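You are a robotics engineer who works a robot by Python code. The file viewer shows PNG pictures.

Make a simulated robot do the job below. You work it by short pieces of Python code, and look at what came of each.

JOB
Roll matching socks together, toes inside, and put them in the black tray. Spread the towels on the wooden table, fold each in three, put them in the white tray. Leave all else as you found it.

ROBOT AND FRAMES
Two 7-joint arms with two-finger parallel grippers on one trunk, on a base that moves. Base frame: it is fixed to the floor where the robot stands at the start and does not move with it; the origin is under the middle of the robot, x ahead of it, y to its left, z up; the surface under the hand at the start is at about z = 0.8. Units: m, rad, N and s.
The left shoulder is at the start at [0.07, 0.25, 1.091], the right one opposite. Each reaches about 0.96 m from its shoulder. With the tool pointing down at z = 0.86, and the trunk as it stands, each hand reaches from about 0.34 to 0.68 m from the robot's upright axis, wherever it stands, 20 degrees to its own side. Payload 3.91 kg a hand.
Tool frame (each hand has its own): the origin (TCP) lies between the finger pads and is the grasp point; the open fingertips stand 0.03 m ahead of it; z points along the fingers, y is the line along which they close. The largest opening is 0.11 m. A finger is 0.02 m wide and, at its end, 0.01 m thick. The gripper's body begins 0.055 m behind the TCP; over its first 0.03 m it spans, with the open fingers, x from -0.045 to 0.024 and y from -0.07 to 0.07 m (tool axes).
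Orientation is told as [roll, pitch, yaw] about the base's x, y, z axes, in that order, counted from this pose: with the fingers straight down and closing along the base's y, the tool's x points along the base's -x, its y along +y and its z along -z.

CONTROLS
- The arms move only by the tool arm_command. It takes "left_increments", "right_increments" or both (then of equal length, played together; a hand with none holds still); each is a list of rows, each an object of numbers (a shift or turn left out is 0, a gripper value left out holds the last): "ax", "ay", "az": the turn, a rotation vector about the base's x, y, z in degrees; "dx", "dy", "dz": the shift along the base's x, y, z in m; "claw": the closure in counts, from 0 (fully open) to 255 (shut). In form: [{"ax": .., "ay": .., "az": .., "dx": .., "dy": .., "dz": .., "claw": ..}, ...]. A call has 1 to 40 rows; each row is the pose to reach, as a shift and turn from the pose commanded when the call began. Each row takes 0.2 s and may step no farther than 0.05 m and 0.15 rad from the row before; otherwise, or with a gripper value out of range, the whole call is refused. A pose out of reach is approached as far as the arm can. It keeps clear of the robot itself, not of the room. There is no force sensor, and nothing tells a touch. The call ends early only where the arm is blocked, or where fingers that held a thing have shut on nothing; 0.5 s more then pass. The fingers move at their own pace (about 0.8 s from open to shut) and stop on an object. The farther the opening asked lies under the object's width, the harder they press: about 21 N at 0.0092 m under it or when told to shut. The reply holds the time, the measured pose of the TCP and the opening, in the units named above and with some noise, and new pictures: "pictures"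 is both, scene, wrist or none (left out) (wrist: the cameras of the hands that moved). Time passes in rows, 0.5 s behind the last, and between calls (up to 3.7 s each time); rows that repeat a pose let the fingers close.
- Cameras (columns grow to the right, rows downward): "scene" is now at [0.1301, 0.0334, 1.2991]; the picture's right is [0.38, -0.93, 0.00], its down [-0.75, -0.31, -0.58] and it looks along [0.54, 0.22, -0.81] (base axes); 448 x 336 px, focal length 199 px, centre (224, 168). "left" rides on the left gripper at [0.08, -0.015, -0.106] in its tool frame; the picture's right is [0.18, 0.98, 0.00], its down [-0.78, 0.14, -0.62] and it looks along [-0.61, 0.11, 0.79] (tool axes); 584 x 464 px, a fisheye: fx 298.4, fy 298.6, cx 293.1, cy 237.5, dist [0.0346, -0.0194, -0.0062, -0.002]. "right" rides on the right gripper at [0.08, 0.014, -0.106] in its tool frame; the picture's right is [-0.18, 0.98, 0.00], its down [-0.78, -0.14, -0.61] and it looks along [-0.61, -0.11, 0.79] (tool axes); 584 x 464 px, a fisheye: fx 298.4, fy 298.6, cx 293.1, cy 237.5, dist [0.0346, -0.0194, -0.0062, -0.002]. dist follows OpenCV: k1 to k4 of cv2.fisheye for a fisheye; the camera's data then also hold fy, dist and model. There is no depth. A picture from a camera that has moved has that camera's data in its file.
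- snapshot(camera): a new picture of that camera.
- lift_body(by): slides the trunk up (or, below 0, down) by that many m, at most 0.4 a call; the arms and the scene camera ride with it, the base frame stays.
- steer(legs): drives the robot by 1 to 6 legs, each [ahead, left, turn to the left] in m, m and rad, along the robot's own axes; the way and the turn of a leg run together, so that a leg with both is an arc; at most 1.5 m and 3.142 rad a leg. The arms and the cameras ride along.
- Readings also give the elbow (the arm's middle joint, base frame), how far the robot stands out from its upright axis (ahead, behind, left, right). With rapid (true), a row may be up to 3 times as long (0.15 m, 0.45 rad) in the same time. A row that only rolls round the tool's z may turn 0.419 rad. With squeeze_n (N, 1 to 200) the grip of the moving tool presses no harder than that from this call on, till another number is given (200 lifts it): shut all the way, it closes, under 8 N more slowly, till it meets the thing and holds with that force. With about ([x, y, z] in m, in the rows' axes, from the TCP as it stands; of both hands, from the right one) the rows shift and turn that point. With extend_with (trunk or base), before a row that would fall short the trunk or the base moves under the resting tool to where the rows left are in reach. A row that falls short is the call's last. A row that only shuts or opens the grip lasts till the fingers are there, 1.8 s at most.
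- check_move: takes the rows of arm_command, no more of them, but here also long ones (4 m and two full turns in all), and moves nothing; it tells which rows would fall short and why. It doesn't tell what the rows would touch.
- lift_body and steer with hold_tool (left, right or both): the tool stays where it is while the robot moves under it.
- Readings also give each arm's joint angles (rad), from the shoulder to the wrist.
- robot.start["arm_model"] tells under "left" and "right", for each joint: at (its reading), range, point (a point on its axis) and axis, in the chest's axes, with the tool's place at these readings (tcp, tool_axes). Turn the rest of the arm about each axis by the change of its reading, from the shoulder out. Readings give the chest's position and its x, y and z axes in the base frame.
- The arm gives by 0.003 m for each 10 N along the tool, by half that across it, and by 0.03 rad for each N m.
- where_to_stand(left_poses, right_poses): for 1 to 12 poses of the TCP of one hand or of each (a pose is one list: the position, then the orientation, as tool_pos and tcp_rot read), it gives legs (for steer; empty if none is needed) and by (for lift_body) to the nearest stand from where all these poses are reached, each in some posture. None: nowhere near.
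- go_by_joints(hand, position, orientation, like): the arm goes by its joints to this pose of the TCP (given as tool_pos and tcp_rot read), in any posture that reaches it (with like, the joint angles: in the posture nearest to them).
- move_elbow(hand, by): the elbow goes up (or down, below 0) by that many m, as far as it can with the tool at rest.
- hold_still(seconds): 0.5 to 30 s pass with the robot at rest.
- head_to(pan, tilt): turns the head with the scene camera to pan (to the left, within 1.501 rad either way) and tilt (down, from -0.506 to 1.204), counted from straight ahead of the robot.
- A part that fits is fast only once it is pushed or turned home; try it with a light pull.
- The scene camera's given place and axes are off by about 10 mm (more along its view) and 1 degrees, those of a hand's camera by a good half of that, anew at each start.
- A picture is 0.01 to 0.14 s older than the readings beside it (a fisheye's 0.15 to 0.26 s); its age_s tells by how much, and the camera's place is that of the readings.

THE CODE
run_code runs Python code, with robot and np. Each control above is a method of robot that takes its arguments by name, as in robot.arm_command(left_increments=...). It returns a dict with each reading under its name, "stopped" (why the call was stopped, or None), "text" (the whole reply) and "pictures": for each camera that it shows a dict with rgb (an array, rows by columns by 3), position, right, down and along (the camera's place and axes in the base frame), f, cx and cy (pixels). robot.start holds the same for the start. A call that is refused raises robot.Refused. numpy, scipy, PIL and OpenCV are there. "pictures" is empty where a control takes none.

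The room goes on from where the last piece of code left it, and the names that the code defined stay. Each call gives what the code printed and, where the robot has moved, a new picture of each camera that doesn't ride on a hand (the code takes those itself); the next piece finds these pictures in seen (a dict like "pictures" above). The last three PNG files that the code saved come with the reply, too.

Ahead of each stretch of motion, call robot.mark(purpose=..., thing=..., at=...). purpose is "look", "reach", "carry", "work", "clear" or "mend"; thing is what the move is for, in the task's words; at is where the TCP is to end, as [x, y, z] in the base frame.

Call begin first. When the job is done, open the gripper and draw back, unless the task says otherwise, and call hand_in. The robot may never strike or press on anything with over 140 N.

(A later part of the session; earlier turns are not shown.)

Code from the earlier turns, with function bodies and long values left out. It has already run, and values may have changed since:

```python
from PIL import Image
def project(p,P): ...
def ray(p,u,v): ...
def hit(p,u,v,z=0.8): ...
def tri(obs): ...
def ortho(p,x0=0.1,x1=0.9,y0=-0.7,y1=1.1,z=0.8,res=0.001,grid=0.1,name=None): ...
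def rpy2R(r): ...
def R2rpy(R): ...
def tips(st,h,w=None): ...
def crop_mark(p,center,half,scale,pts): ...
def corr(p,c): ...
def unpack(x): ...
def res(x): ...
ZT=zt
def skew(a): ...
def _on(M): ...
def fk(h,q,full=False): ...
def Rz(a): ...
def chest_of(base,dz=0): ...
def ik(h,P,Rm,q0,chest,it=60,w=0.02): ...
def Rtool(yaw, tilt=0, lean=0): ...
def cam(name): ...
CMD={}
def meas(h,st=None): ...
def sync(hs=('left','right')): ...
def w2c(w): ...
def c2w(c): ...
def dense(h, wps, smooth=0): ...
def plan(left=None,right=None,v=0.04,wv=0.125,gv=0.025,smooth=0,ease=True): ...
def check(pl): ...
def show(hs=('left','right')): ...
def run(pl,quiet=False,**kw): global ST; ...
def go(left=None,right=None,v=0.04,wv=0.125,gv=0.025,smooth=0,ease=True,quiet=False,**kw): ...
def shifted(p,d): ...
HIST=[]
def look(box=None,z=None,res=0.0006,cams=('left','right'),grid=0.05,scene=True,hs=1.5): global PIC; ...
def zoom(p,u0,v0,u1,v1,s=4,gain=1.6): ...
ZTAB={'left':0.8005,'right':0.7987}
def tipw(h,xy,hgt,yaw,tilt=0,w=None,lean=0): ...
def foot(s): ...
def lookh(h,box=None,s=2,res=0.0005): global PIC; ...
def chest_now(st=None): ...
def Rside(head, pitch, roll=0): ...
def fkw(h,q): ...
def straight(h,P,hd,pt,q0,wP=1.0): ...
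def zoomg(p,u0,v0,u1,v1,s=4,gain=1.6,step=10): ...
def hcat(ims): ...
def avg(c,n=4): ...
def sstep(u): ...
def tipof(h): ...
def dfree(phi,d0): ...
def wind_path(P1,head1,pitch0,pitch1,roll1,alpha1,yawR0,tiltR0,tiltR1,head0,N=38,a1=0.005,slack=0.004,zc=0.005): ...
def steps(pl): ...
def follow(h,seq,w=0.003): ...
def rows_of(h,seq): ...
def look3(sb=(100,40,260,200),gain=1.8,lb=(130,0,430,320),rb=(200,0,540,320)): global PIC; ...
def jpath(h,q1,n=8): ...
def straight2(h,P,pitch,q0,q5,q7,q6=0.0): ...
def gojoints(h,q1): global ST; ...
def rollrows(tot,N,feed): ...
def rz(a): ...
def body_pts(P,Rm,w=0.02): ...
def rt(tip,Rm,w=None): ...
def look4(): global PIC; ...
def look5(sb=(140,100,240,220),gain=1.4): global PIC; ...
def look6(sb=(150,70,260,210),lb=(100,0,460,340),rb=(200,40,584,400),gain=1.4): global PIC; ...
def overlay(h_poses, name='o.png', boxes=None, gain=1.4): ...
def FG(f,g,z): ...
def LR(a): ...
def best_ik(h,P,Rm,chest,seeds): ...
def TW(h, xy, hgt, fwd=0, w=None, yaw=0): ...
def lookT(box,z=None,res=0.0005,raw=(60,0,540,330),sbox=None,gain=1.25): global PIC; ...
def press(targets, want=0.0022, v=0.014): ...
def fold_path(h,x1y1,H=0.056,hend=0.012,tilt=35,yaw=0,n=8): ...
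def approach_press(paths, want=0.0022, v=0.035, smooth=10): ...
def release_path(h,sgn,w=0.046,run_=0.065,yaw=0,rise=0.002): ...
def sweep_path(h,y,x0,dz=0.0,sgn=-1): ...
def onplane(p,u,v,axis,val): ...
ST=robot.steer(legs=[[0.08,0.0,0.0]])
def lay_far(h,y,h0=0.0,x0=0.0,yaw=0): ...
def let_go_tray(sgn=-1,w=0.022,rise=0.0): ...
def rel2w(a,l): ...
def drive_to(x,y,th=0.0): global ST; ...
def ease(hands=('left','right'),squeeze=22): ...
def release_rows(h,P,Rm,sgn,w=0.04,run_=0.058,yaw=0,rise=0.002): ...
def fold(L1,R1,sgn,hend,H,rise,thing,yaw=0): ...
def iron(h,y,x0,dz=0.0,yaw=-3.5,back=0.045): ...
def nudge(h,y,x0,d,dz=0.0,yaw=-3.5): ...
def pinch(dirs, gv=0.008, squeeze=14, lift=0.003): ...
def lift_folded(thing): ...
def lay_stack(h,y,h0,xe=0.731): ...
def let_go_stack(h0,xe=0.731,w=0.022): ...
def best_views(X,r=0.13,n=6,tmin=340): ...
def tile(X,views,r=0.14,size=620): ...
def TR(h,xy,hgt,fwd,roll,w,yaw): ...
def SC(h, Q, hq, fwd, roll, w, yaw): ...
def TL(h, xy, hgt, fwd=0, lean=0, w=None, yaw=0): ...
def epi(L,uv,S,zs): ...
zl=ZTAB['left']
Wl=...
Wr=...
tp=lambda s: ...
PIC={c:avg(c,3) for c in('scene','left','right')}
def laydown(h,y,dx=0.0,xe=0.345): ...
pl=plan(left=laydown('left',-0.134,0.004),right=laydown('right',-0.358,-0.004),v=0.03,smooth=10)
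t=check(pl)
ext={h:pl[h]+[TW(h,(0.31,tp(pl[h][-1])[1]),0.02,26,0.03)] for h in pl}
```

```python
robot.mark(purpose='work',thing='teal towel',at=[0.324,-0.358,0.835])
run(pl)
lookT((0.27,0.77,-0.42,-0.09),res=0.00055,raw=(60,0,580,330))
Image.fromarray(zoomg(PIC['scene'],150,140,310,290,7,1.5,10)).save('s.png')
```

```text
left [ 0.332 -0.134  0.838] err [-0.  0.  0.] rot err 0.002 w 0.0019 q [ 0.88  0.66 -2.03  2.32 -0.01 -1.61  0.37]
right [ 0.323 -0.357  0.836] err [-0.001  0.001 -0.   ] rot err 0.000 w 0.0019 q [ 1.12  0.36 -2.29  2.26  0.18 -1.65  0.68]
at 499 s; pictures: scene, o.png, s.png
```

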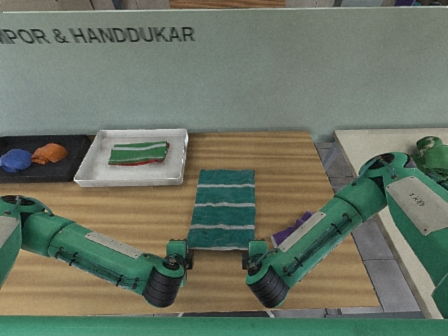

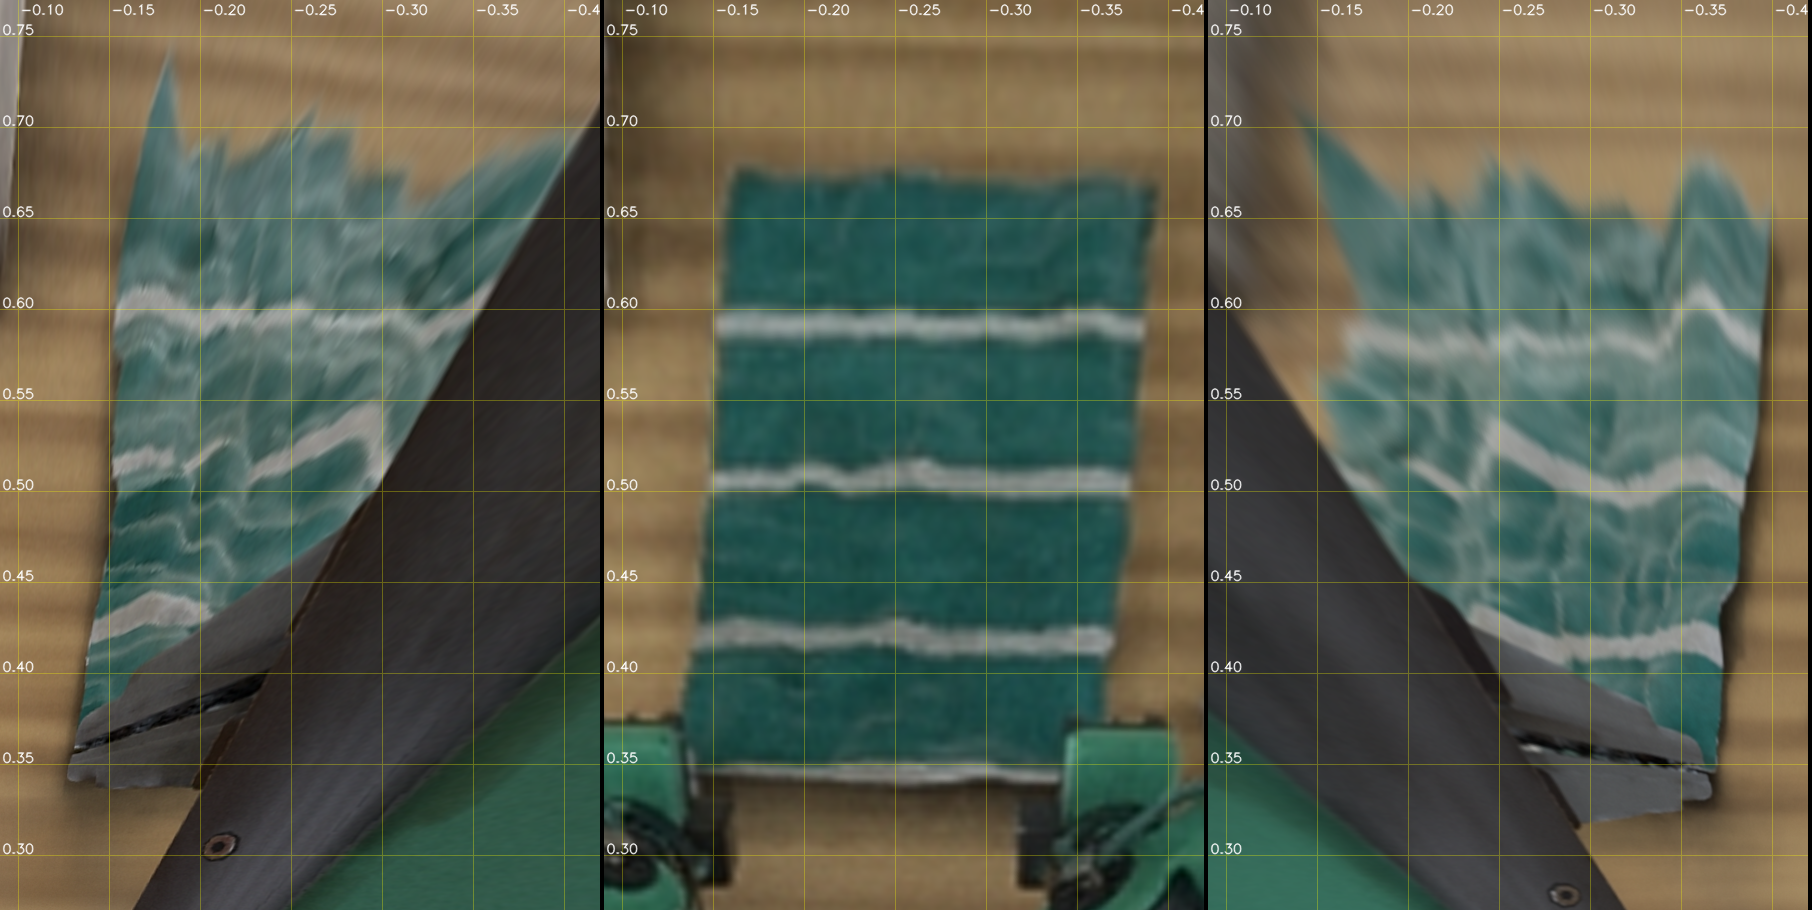

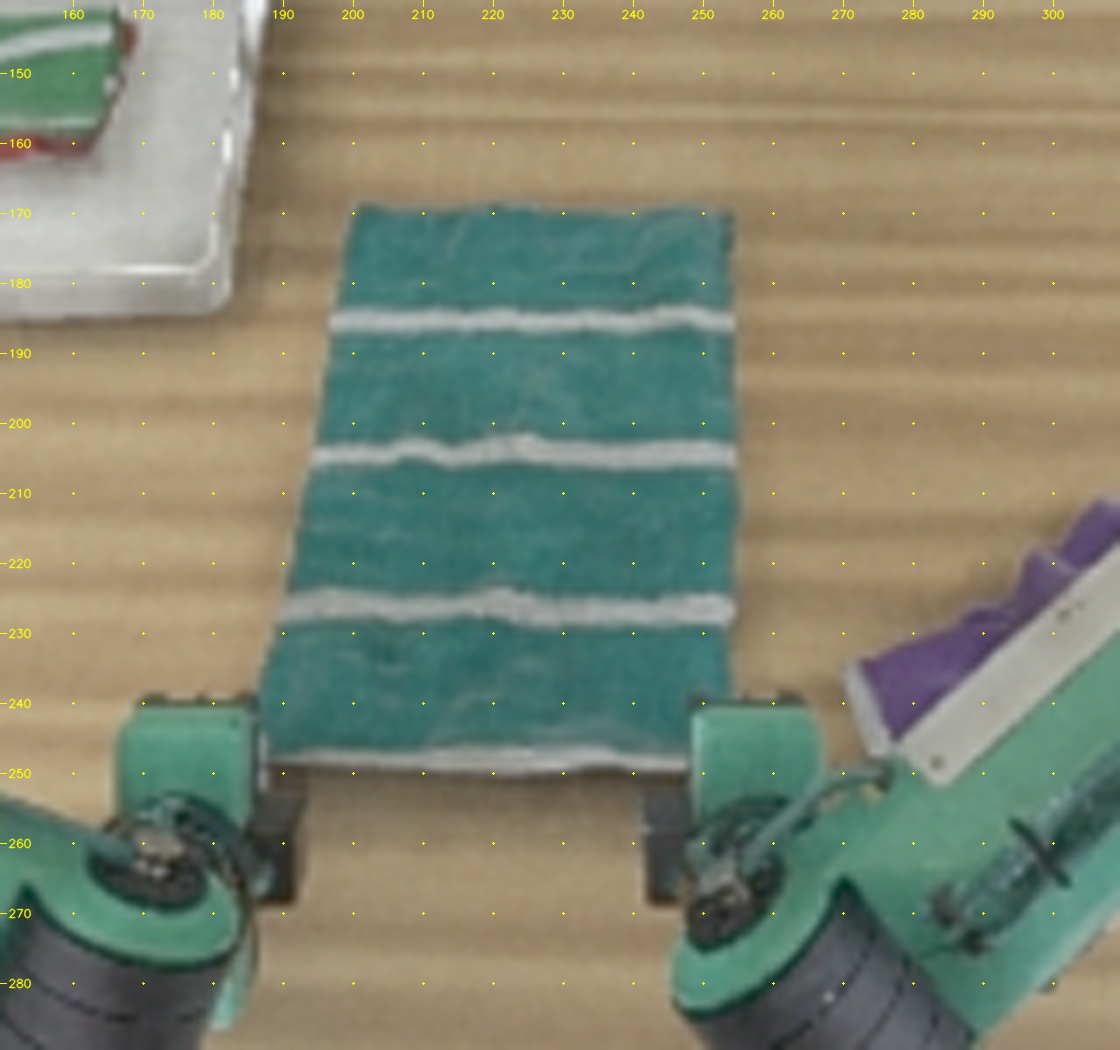

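```python
def let_go_flat(h,back=0.036):
    P,Rm=CMD[h]; t=tipof(h); hq=t[2]-ZTAB[h]
    s=[SC(h,t[:2],hq-0.001,34,0,0.016,0),SC(h,t[:2],hq-0.003,34,0,0.03,0),SC(h,t[:2]-[0.003,0],hq-0.004,34,0,0.03,0)]
    s+=[SC(h,t[:2]-[back*u,0],hq-0.004,34-8*u,0,0.03,0) for u in(0.35,0.7,1.0)]
    s+=[SC(h,t[:2]-[back+a,0],z,f,0,w,0) for a,z,f,w in((0.004,0.018,20,0.034),(0.002,0.035,13,0.04),(-0.006,0.05,7,0.044),(-0.012,0.056,3,0.045))]
    return s
pl={h:let_go_flat(h) for h in('left','right')}; t=check(pl); print(t[:300])
if 'every row is in reach' in t:
    robot.mark(purpose='clear',thing='teal towel',at=[0.337,-0.358,0.886])
    run(pl)
    lookT((0.27,0.77,-0.42,-0.09),res=0.00055,raw=(160,0,584,330))
    Image.fromarray(hcat([zoomg(PIC['left'],240,80,584,330,3,1.4,40),zoomg(PIC['right'],20,80,340,330,3,1.4,40)])).save('h.png')
```

```text
every row is in reach
left [ 0.346 -0.133  0.889] err [0.    0.001 0.001] rot err 0.005 w 0.0441 q [ 1.07  0.73 -1.78  2.31  0.87 -1.45  0.12]
right [ 0.338 -0.357  0.887] err [-0.     0.001  0.001] rot err 0.001 w 0.0439 q [ 1.33  0.5  -2.06  2.26  0.95 -1.29  0.34]
at 502 s; pictures: scene, o.png, h.png
```

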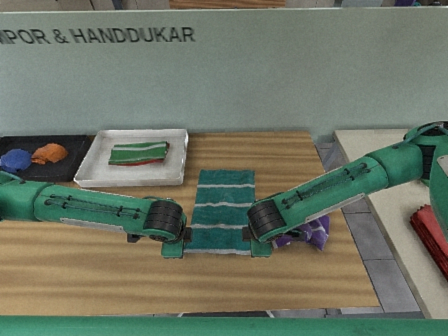

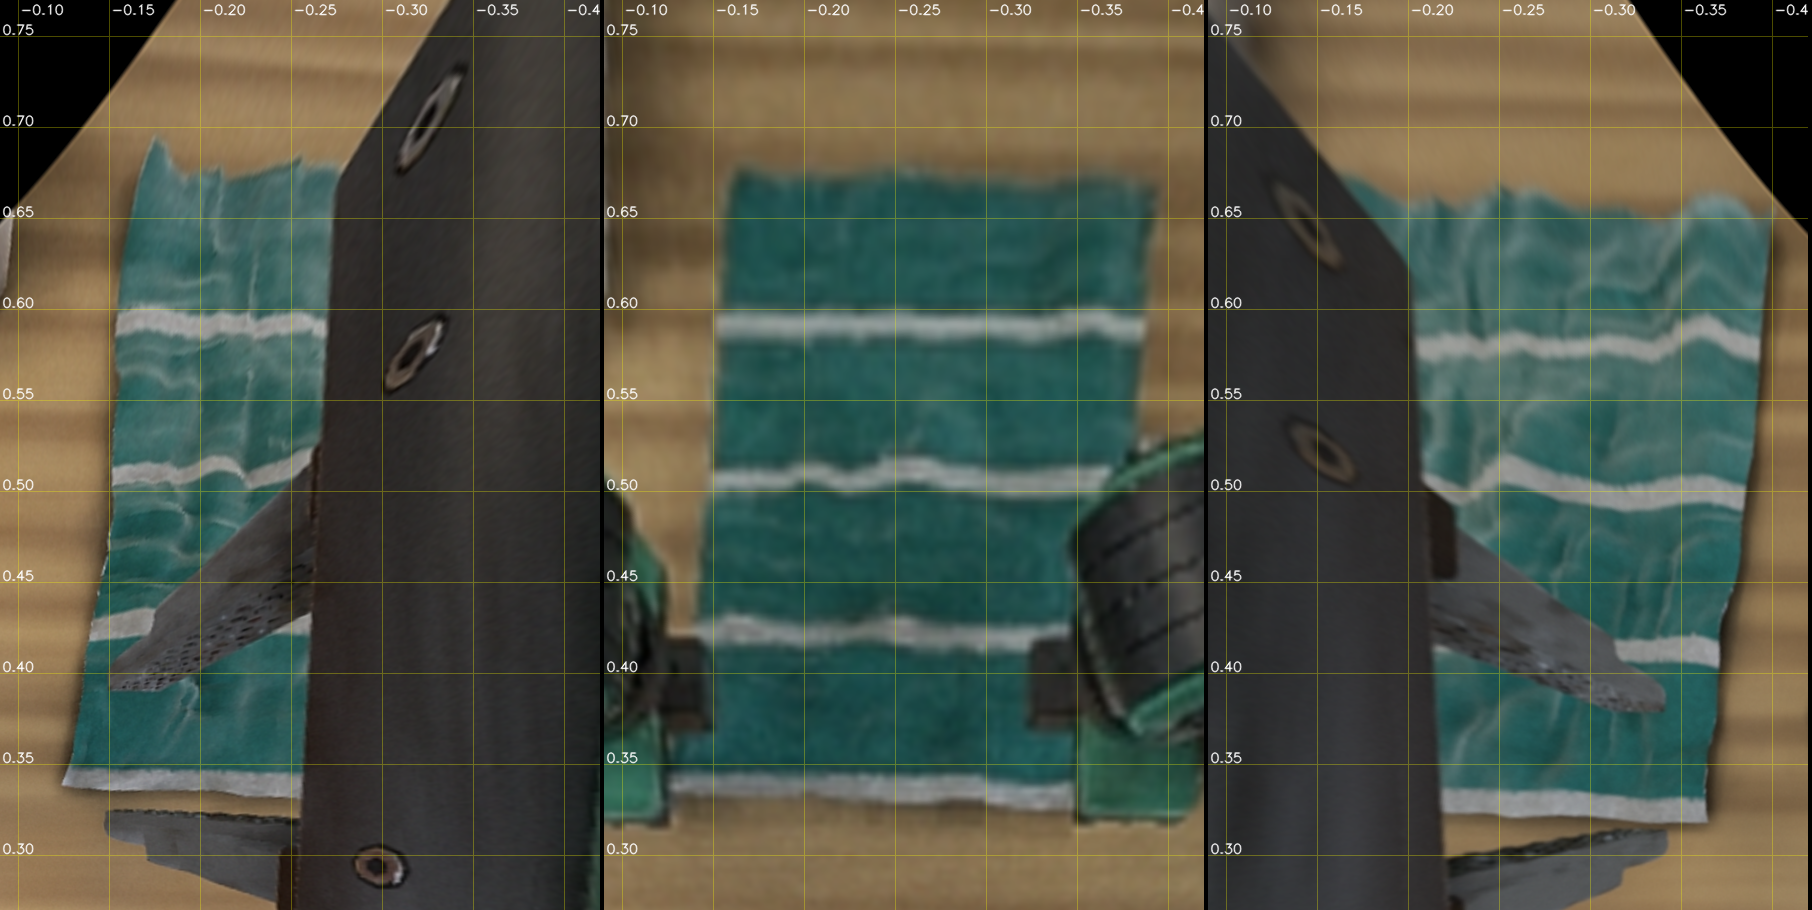

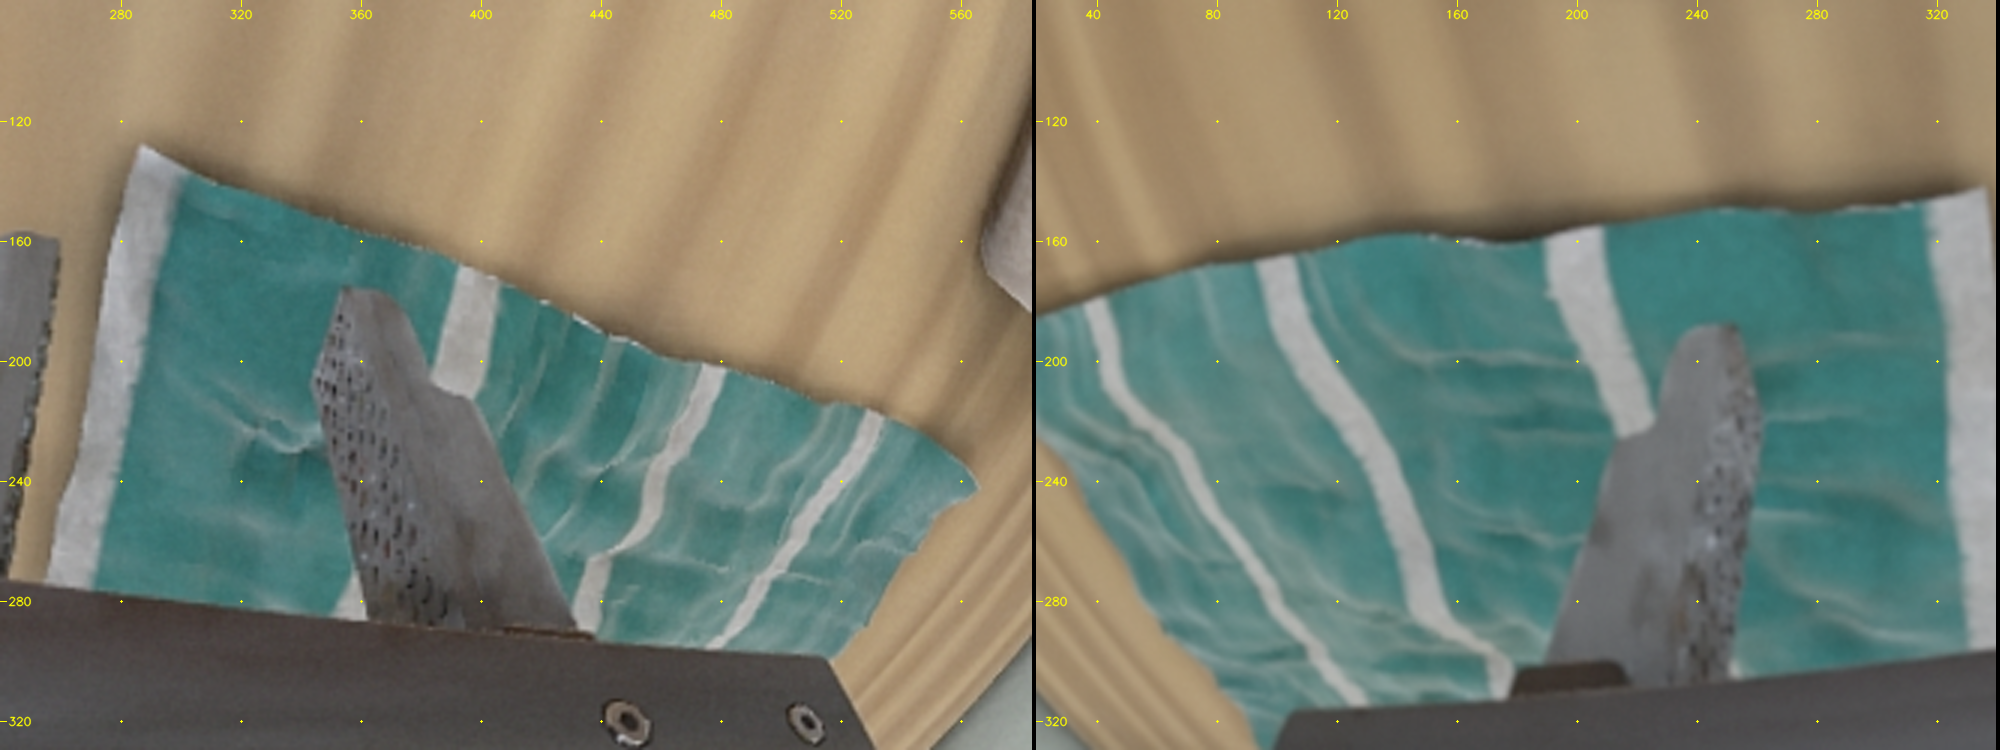

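```python
import linecache
fn=approach_press.__code__.co_filename
ks=[k for k in linecache.cache if k[:5]==fn[:5]]
src=[(k,''.join(linecache.cache[k][2])) for k in ks]
w=0.045; yw=-3.5
robot.mark(purpose='reach',thing='teal towel: near corners',at=[0.348,-0.344,0.829])
approach_press({'left':[TW('left',(0.336+0.006+w/2,-0.154),-0.003,0,w,yw)],'right':[TW('right',(0.319+0.006+w/2,-0.344),-0.0002,0,w,yw)]},v=0.025,smooth=0)
dv=np.array([np.cos(np.radians(yw)),np.sin(np.radians(yw)),0])
ok=pinch({'left':dv,'right':dv},squeeze=13); print(ok)
if ok: fold((0.505,-0.172),(0.488,-0.363),1,0.012,0.055,0.002,'teal towel: fold the near third over',yaw=yw)
lookT((0.36,0.74,-0.44,-0.11))
```

```text
press {'left': 0.0026, 'right': 0.0025} {'left': 0.8301, 'right': 0.831}
left [ 0.384 -0.155  0.833] err [0. 0. 0.] rot err 0.006 w 0.0021 q [ 1.03  0.64 -1.78  2.09  0.91 -1.35 -0.05]
right [ 0.366 -0.344  0.834] err [-0.001  0.001  0.   ] rot err 0.004 w 0.0021 q [ 1.26  0.46 -2.06  2.07  0.98 -1.2   0.27]
True
left [ 0.564 -0.175  0.852] err [0.    0.    0.001] rot err 0.005 w 0.0401 q [ 1.15  0.31 -1.61  1.14  1.7  -1.68 -0.78]
right [ 0.546 -0.366  0.848] err [-0.001  0.    -0.001] rot err 0.006 w 0.0403 q [ 1.25  0.32 -1.83  1.2   1.91 -1.51 -0.7 ]
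at 510 s; pictures: scene, h.png, o.png
```

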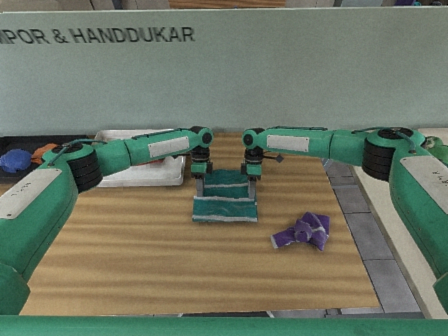

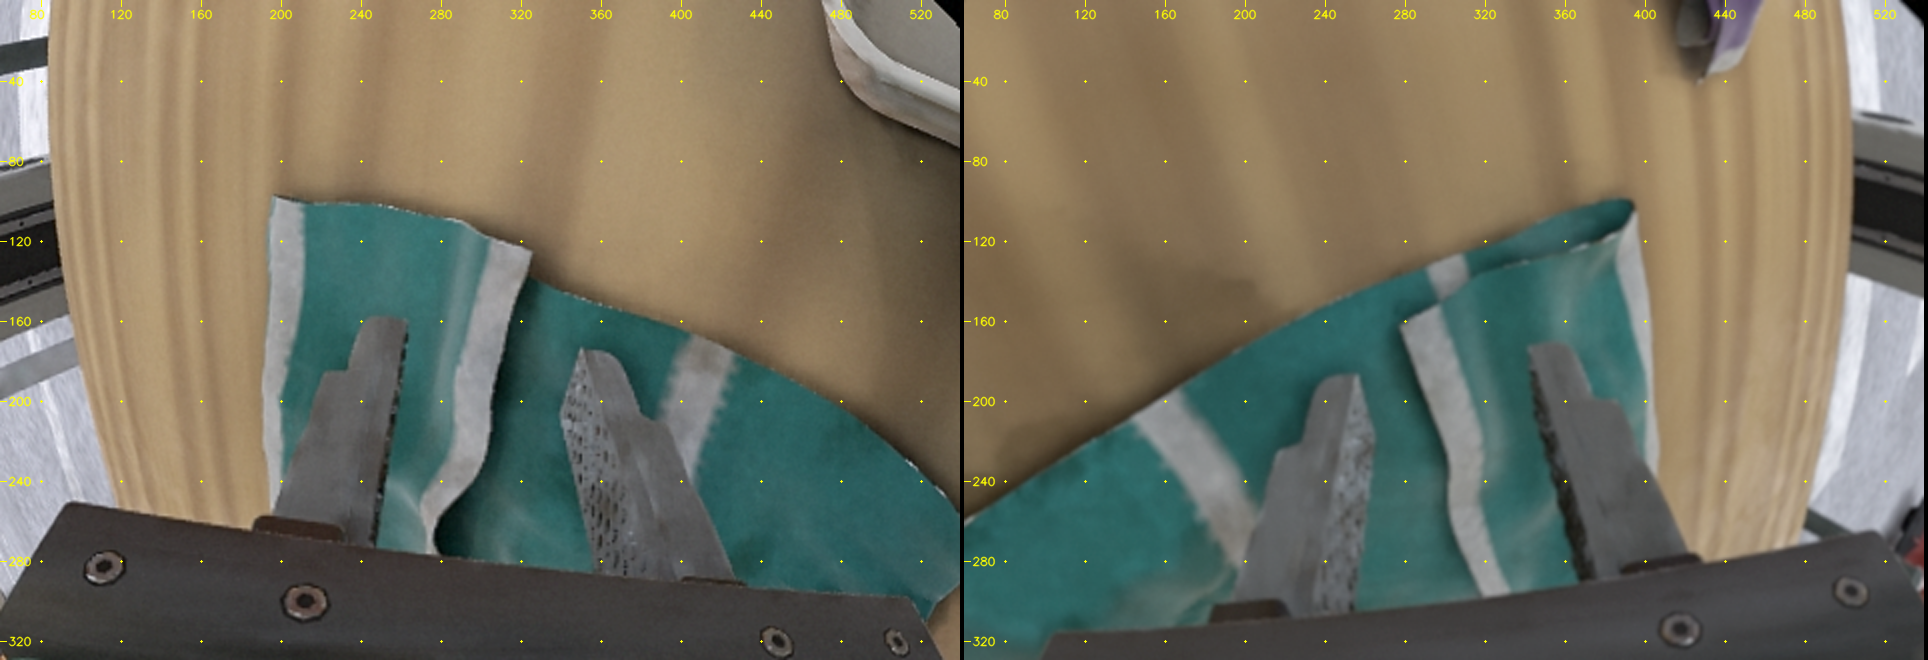

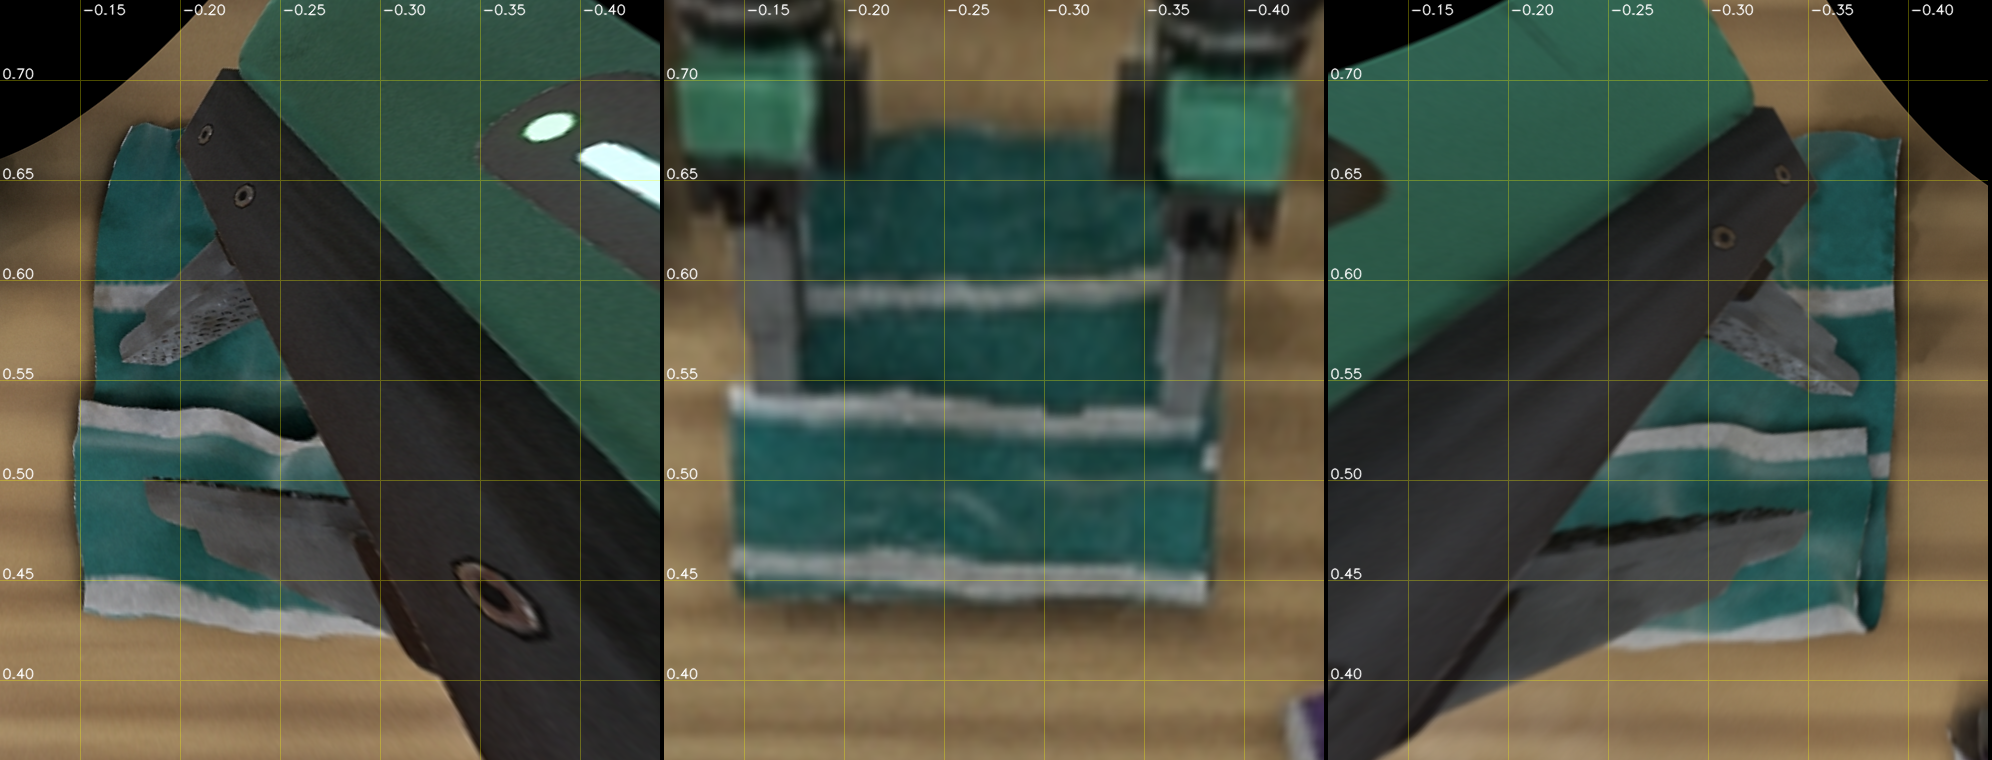

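```python
w=0.044; yw=-2
robot.mark(purpose='reach',thing='teal towel: far corners',at=[0.64,-0.371,0.829])
pl=plan(left=[TW('left',(0.585,-0.18),0.042,-20,w,yw),TW('left',(0.649,-0.188),0.035,0,w,yw)],right=[TW('right',(0.57,-0.368),0.042,-20,w,yw),TW('right',(0.64,-0.371),0.035,0,w,yw)],v=0.03,smooth=8); t=check(pl); print(t[:300])
if 'every row is in reach' in t:
    run(pl); lookT((0.40,0.74,-0.44,-0.11))
```

```text
every row is in reach
left [ 0.65  -0.188  0.866] err [0.001 0.    0.001] rot err 0.003 w 0.0441 q [ 1.23  0.37 -1.66  1.32  1.3  -1.3  -0.58]
right [ 0.64  -0.37   0.864] err [0.    0.001 0.   ] rot err 0.004 w 0.0435 q [ 1.39  0.36 -1.92  1.36  1.48 -1.13 -0.51]
at 512 s; pictures: scene, h.png, o.png
```

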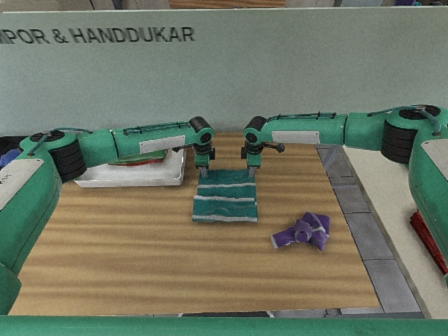

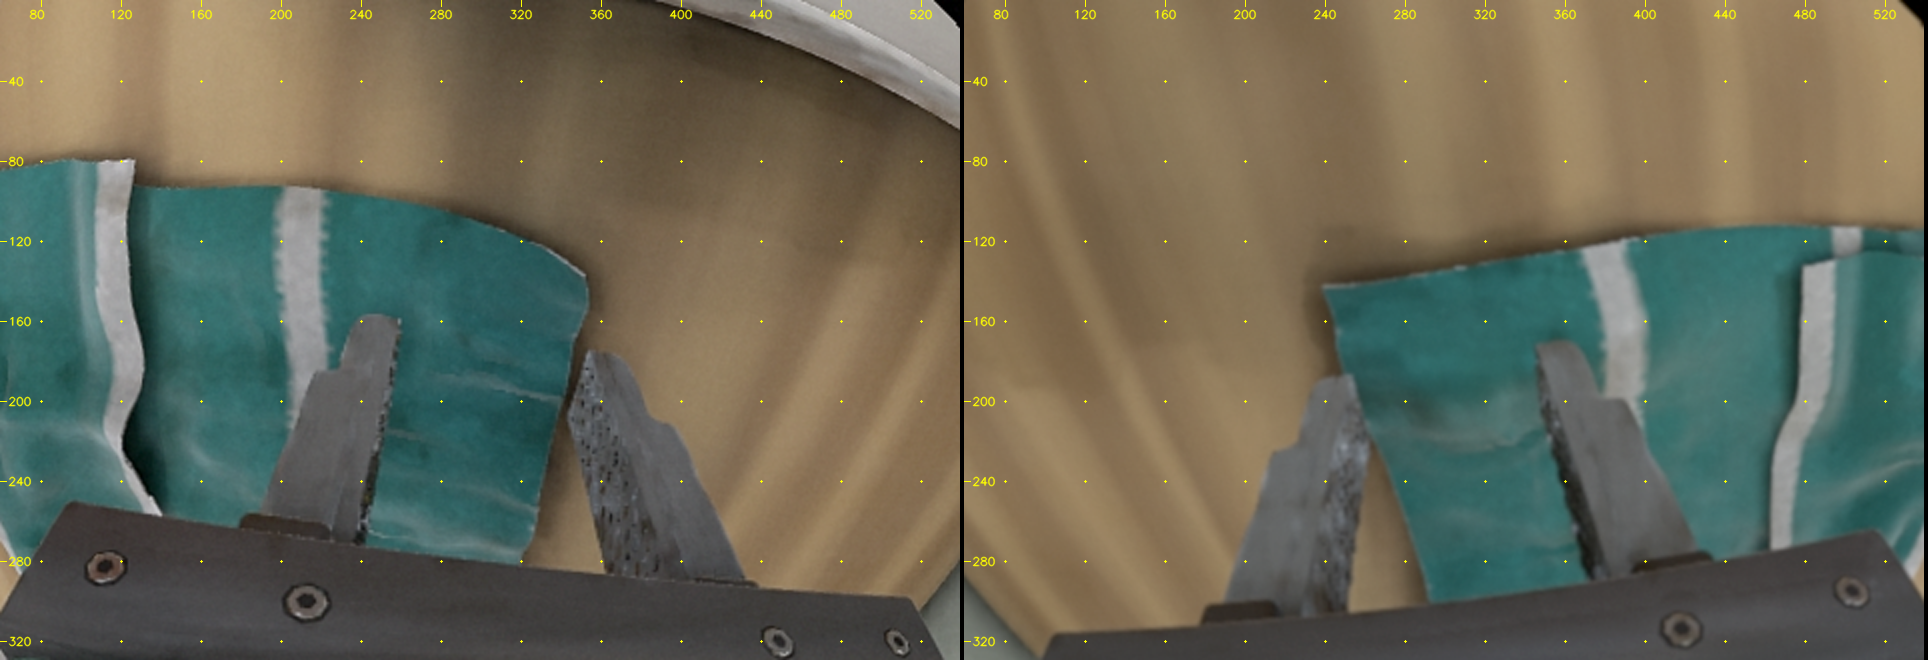

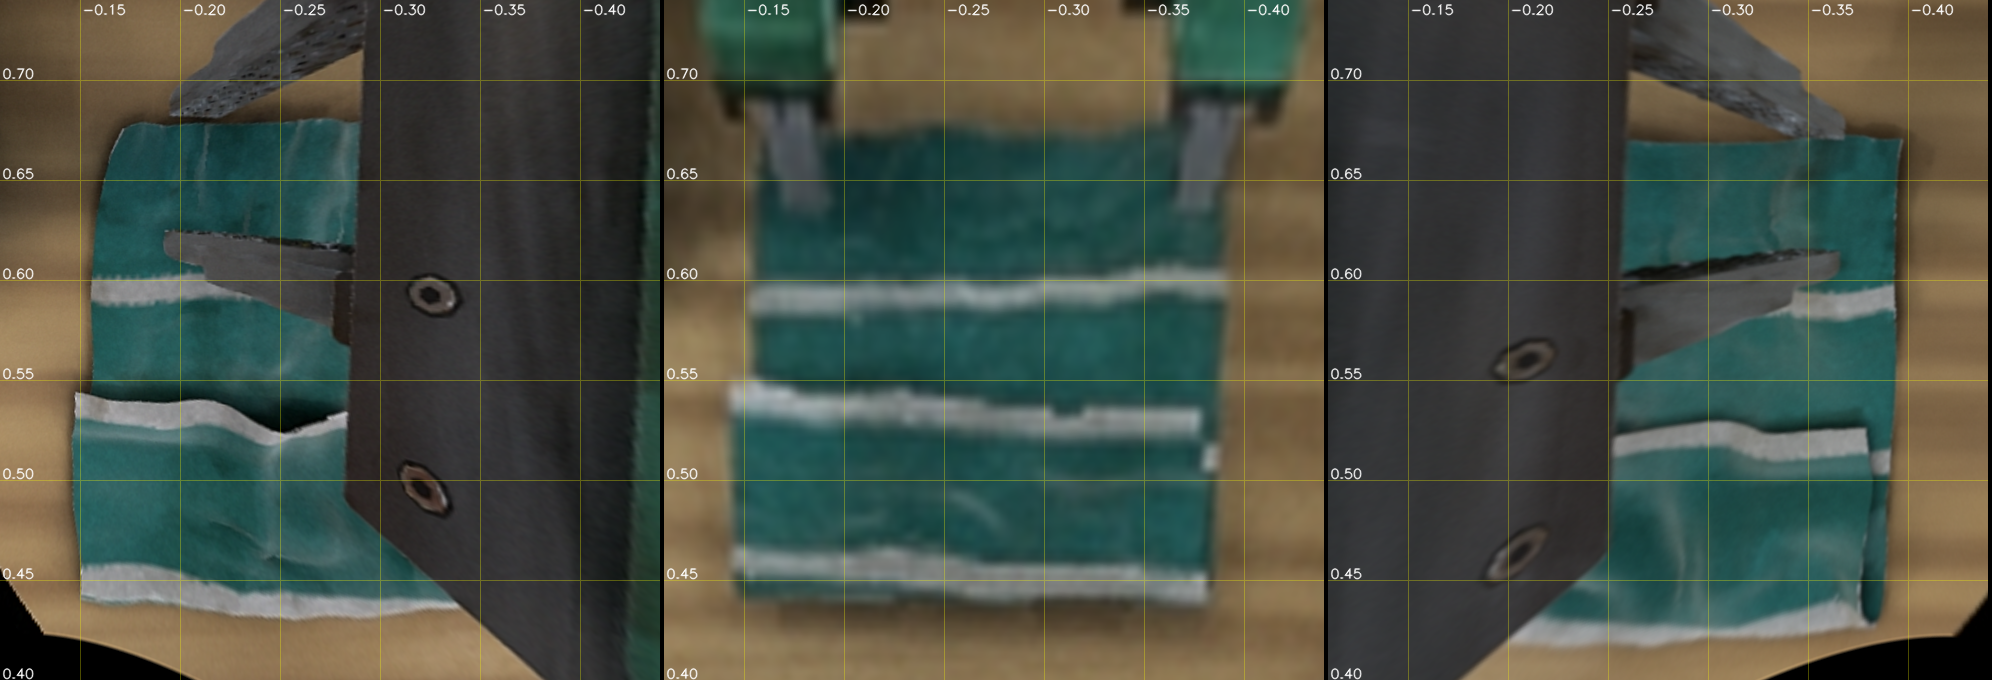

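```python
w=0.044; yw=-1
approach_press({'left':[TW('left',(0.677-0.006-w/2,-0.184),-0.0008,0,w,yw)],'right':[TW('right',(0.670-0.006-w/2,-0.371),-0.0012,0,w,yw)]},v=0.025,smooth=0)
dv=-np.array([np.cos(np.radians(yw)),np.sin(np.radians(yw)),0])
ok=pinch({'left':dv,'right':dv},squeeze=13); print(ok)
if ok: fold((0.492,-0.175),(0.479,-0.362),-1,0.022,0.059,0.008,'teal towel: fold the far third over',yaw=-2.5)
lookT((0.36,0.64,-0.44,-0.11),z=ZT+0.008)
```

```text
press {'left': 0.0027, 'right': 0.0019} {'left': 0.8324, 'right': 0.8294}
left [ 0.63  -0.184  0.836] err [ 0.    -0.     0.001] rot err 0.001 w 0.0021 q [ 1.2   0.38 -1.69  1.35  1.27 -1.25 -0.53]
right [ 0.623 -0.371  0.833] err [-0.  0.  0.] rot err 0.005 w 0.0021 q [ 1.35  0.36 -1.95  1.37  1.44 -1.09 -0.49]
True
left [ 0.434 -0.171  0.867] err [0.    0.001 0.001] rot err 0.005 w 0.0399 q [ 1.06  0.59 -1.92  2.19  0.23 -1.48  0.26]
right [ 0.42  -0.359  0.865] err [-0.  0.  0.] rot err 0.002 w 0.0401 q [ 1.27  0.43 -2.17  2.18  0.33 -1.49  0.57]
at 520 s; pictures: scene, h.png, o.png
```

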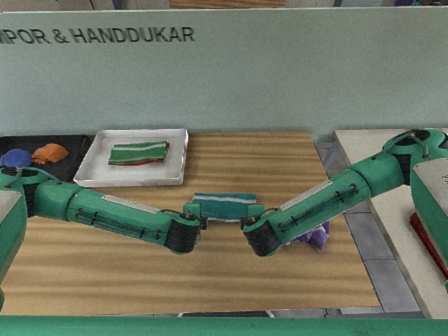

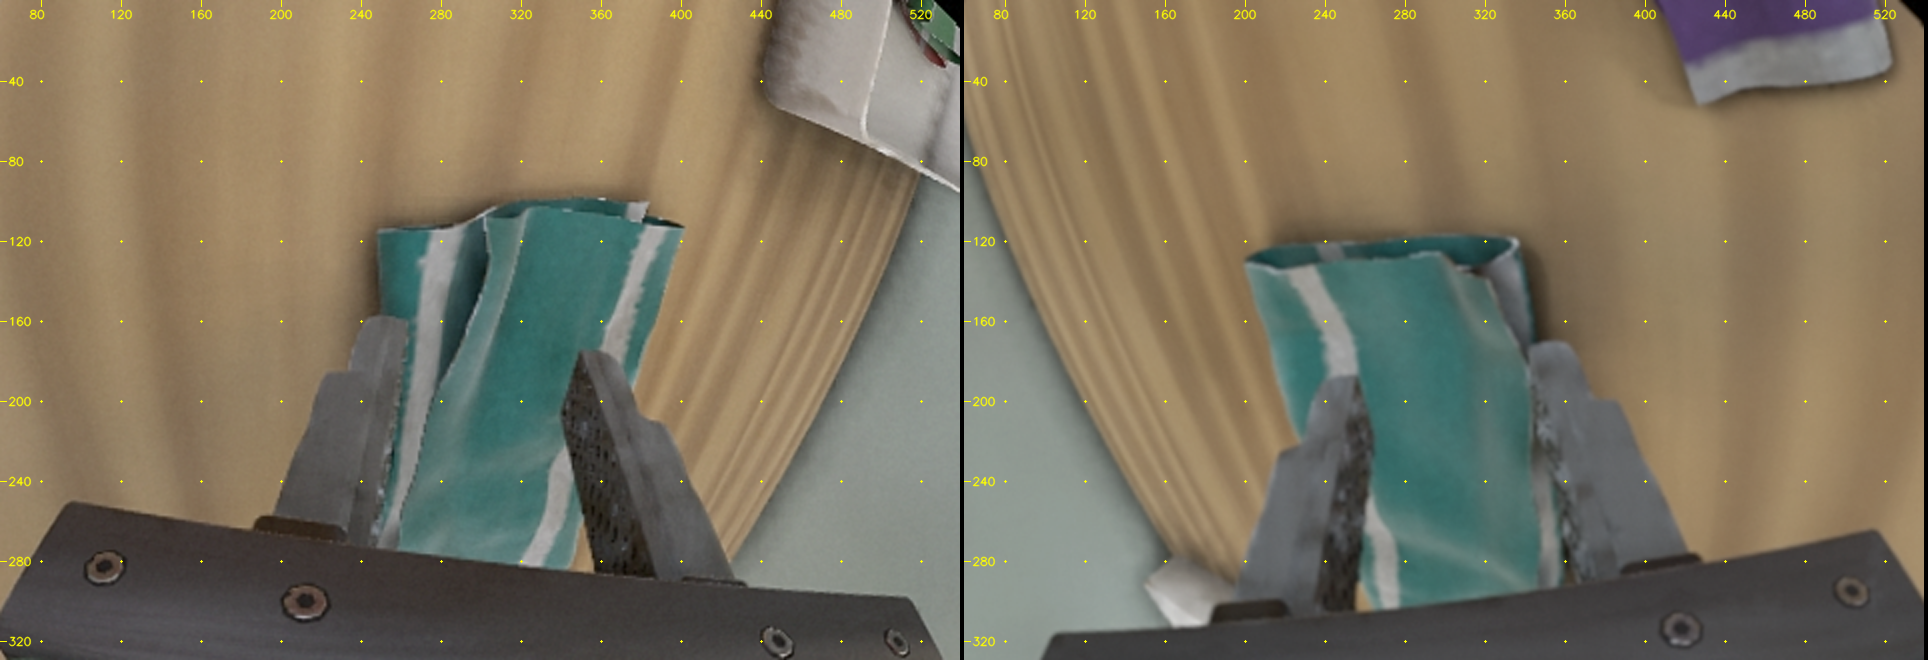

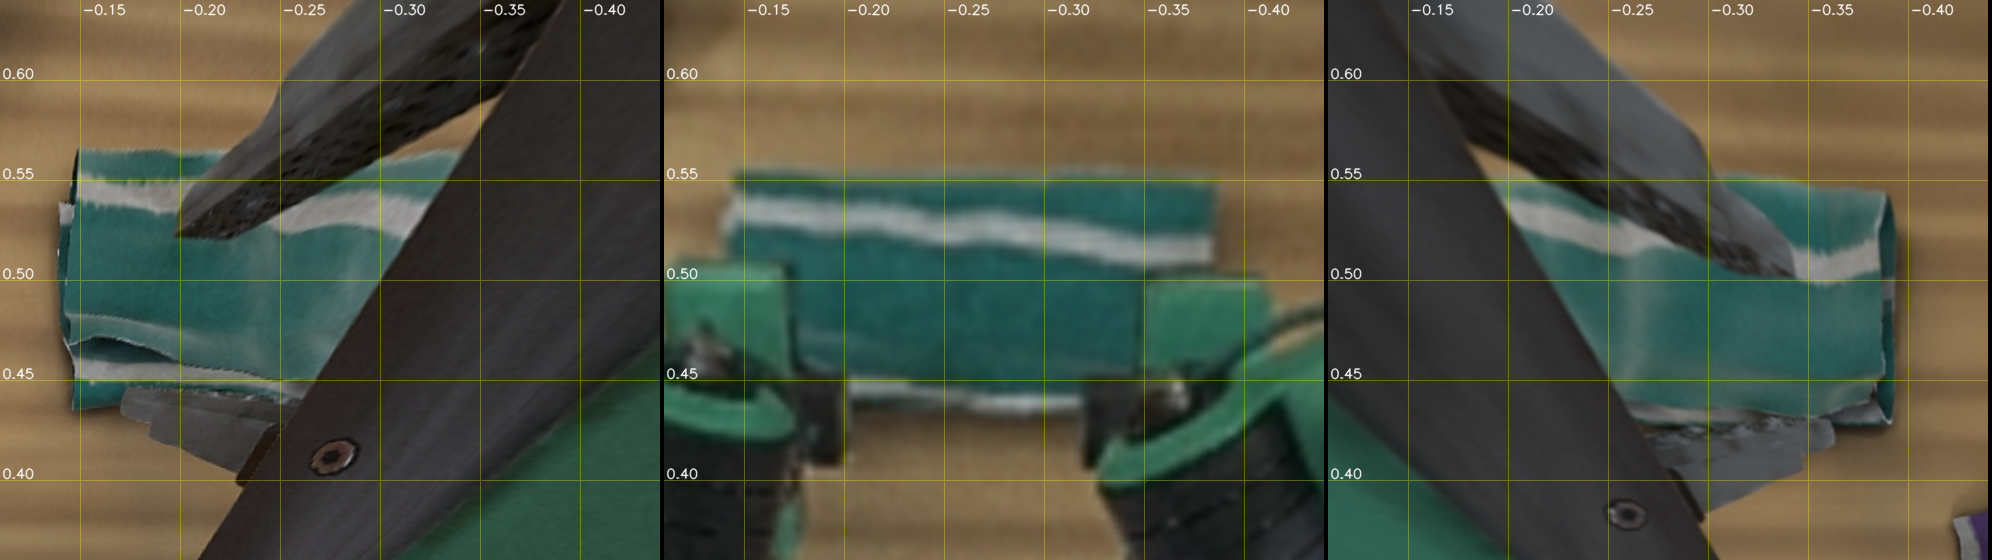

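```python
w=0.053; yw=-2.5
robot.mark(purpose='reach',thing='folded teal towel: its folded edge',at=[0.443,-0.36,0.83])
approach_press({'left':[TW('left',(0.449,-0.173),0.046,10,w,yw),TW('left',(0.4535,-0.175),-0.0003,-1.5,w,yw)],'right':[TW('right',(0.438,-0.359),0.046,10,w,yw),TW('right',(0.443,-0.36),0.0005,-1.5,w,yw)]},v=0.025,smooth=6)
dv=np.array([np.cos(np.radians(yw)),np.sin(np.radians(yw)),0])
ok=pinch({'left':dv,'right':dv},squeeze=14); print(ok)
lookT((0.36,0.64,-0.44,-0.11),z=ZT+0.008)
```

```text
press {'left': 0.0024, 'right': 0.0024} {'left': 0.8326, 'right': 0.8316}
left [ 0.478 -0.176  0.836] err [ 0. -0.  0.] rot err 0.002 w 0.0025 q [ 1.14  0.54 -1.76  1.83  1.11 -1.3  -0.22]
right [ 0.467 -0.36   0.835] err [-0.001  0.001  0.   ] rot err 0.006 w 0.0025 q [ 1.34  0.47 -2.03  1.84  1.22 -1.1  -0.04]
True
at 525 s; pictures: scene, h.png, o.png
```

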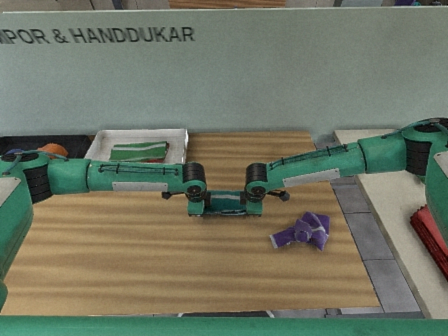

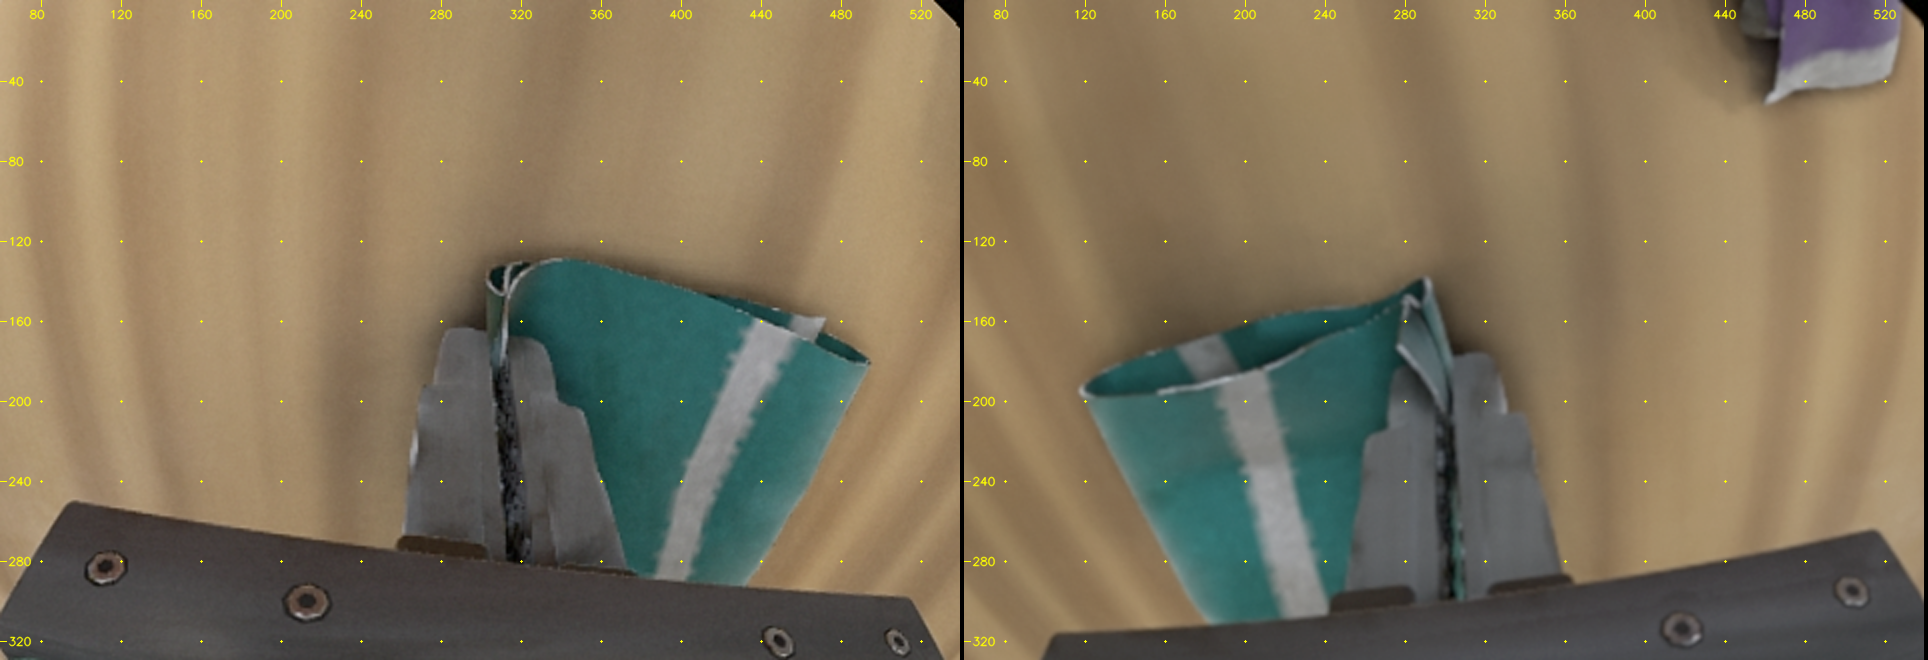

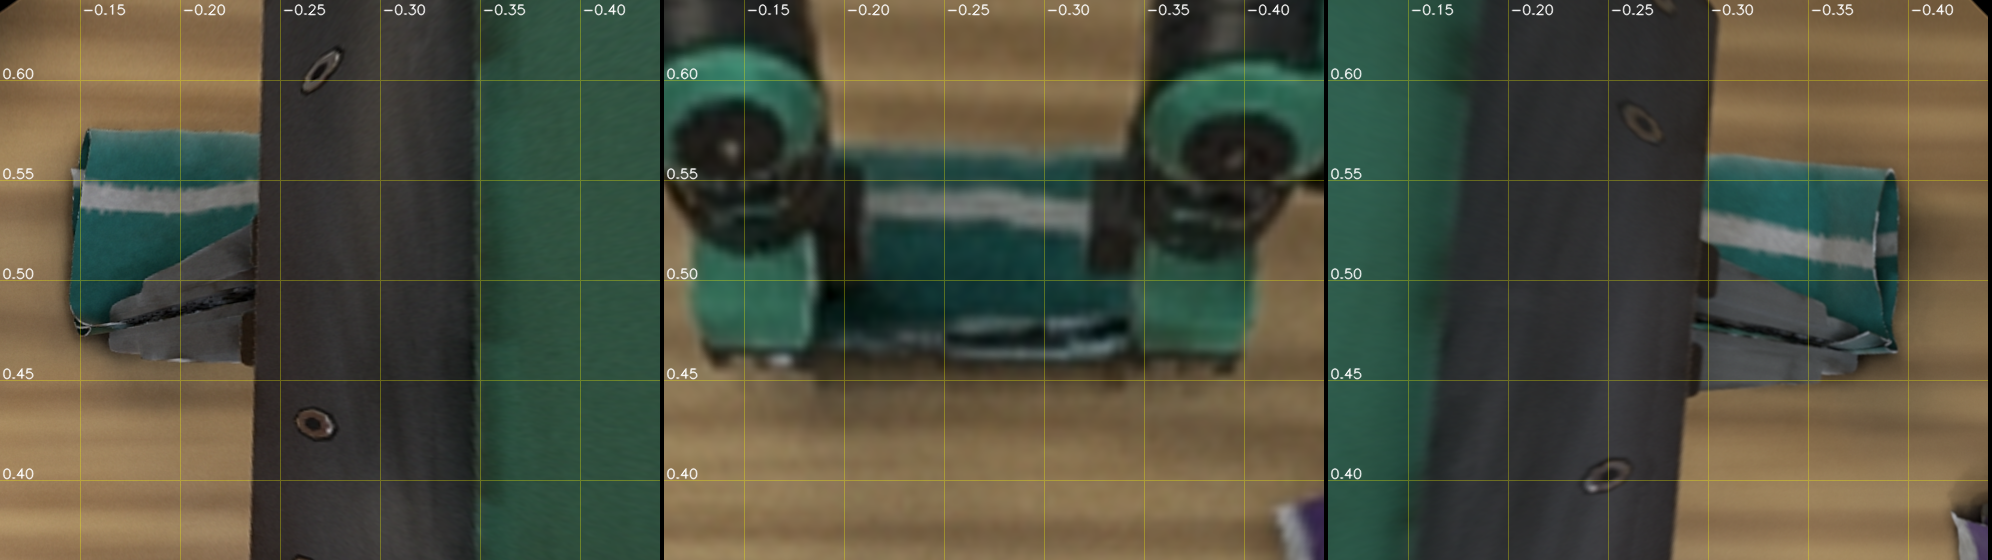

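```python
span=lift_folded('folded teal towel'); print(span)
PIC={c:avg(c,2) for c in('left','right')}
Image.fromarray(hcat([zoomg(PIC[c],120,40,480,330,2,1.4,40) for c in('left','right')])).save('l.png')
if all(0.0015<ST[h+'_gripper_width']<0.006 for h in('left','right')):
    drive_to(0.015,0.118); show()
    lookT((0.56,0.9,-0.1,0.36),z=ZT+0.02,res=0.0007)
```

```text
left [ 0.532 -0.177  1.004] err [0.    0.    0.001] rot err 0.004 w 0.0025 q [ 1.37  0.61 -1.68  2.11  0.89 -1.45 -0.  ]
right [ 0.529 -0.363  1.001] err [0.    0.001 0.   ] rot err 0.005 w 0.0023 q [ 1.62  0.54 -1.96  2.1   0.97 -1.26  0.15]
0.186297733391426
steer None [0.0152, 0.1225, -0.007]
left [0.542 0.215 1.003] err [0. 0. 0.] rot err 0.000 w 0.0025 q [ 1.37  0.6  -1.68  2.1   0.89 -1.45 -0.  ]
right [0.54  0.029 1.001] err [0. 0. 0.] rot err 0.000 w 0.0023 q [ 1.62  0.54 -1.96  2.1   0.97 -1.26  0.15]
at 531 s; pictures: scene, l.png, h.png, o.png
```

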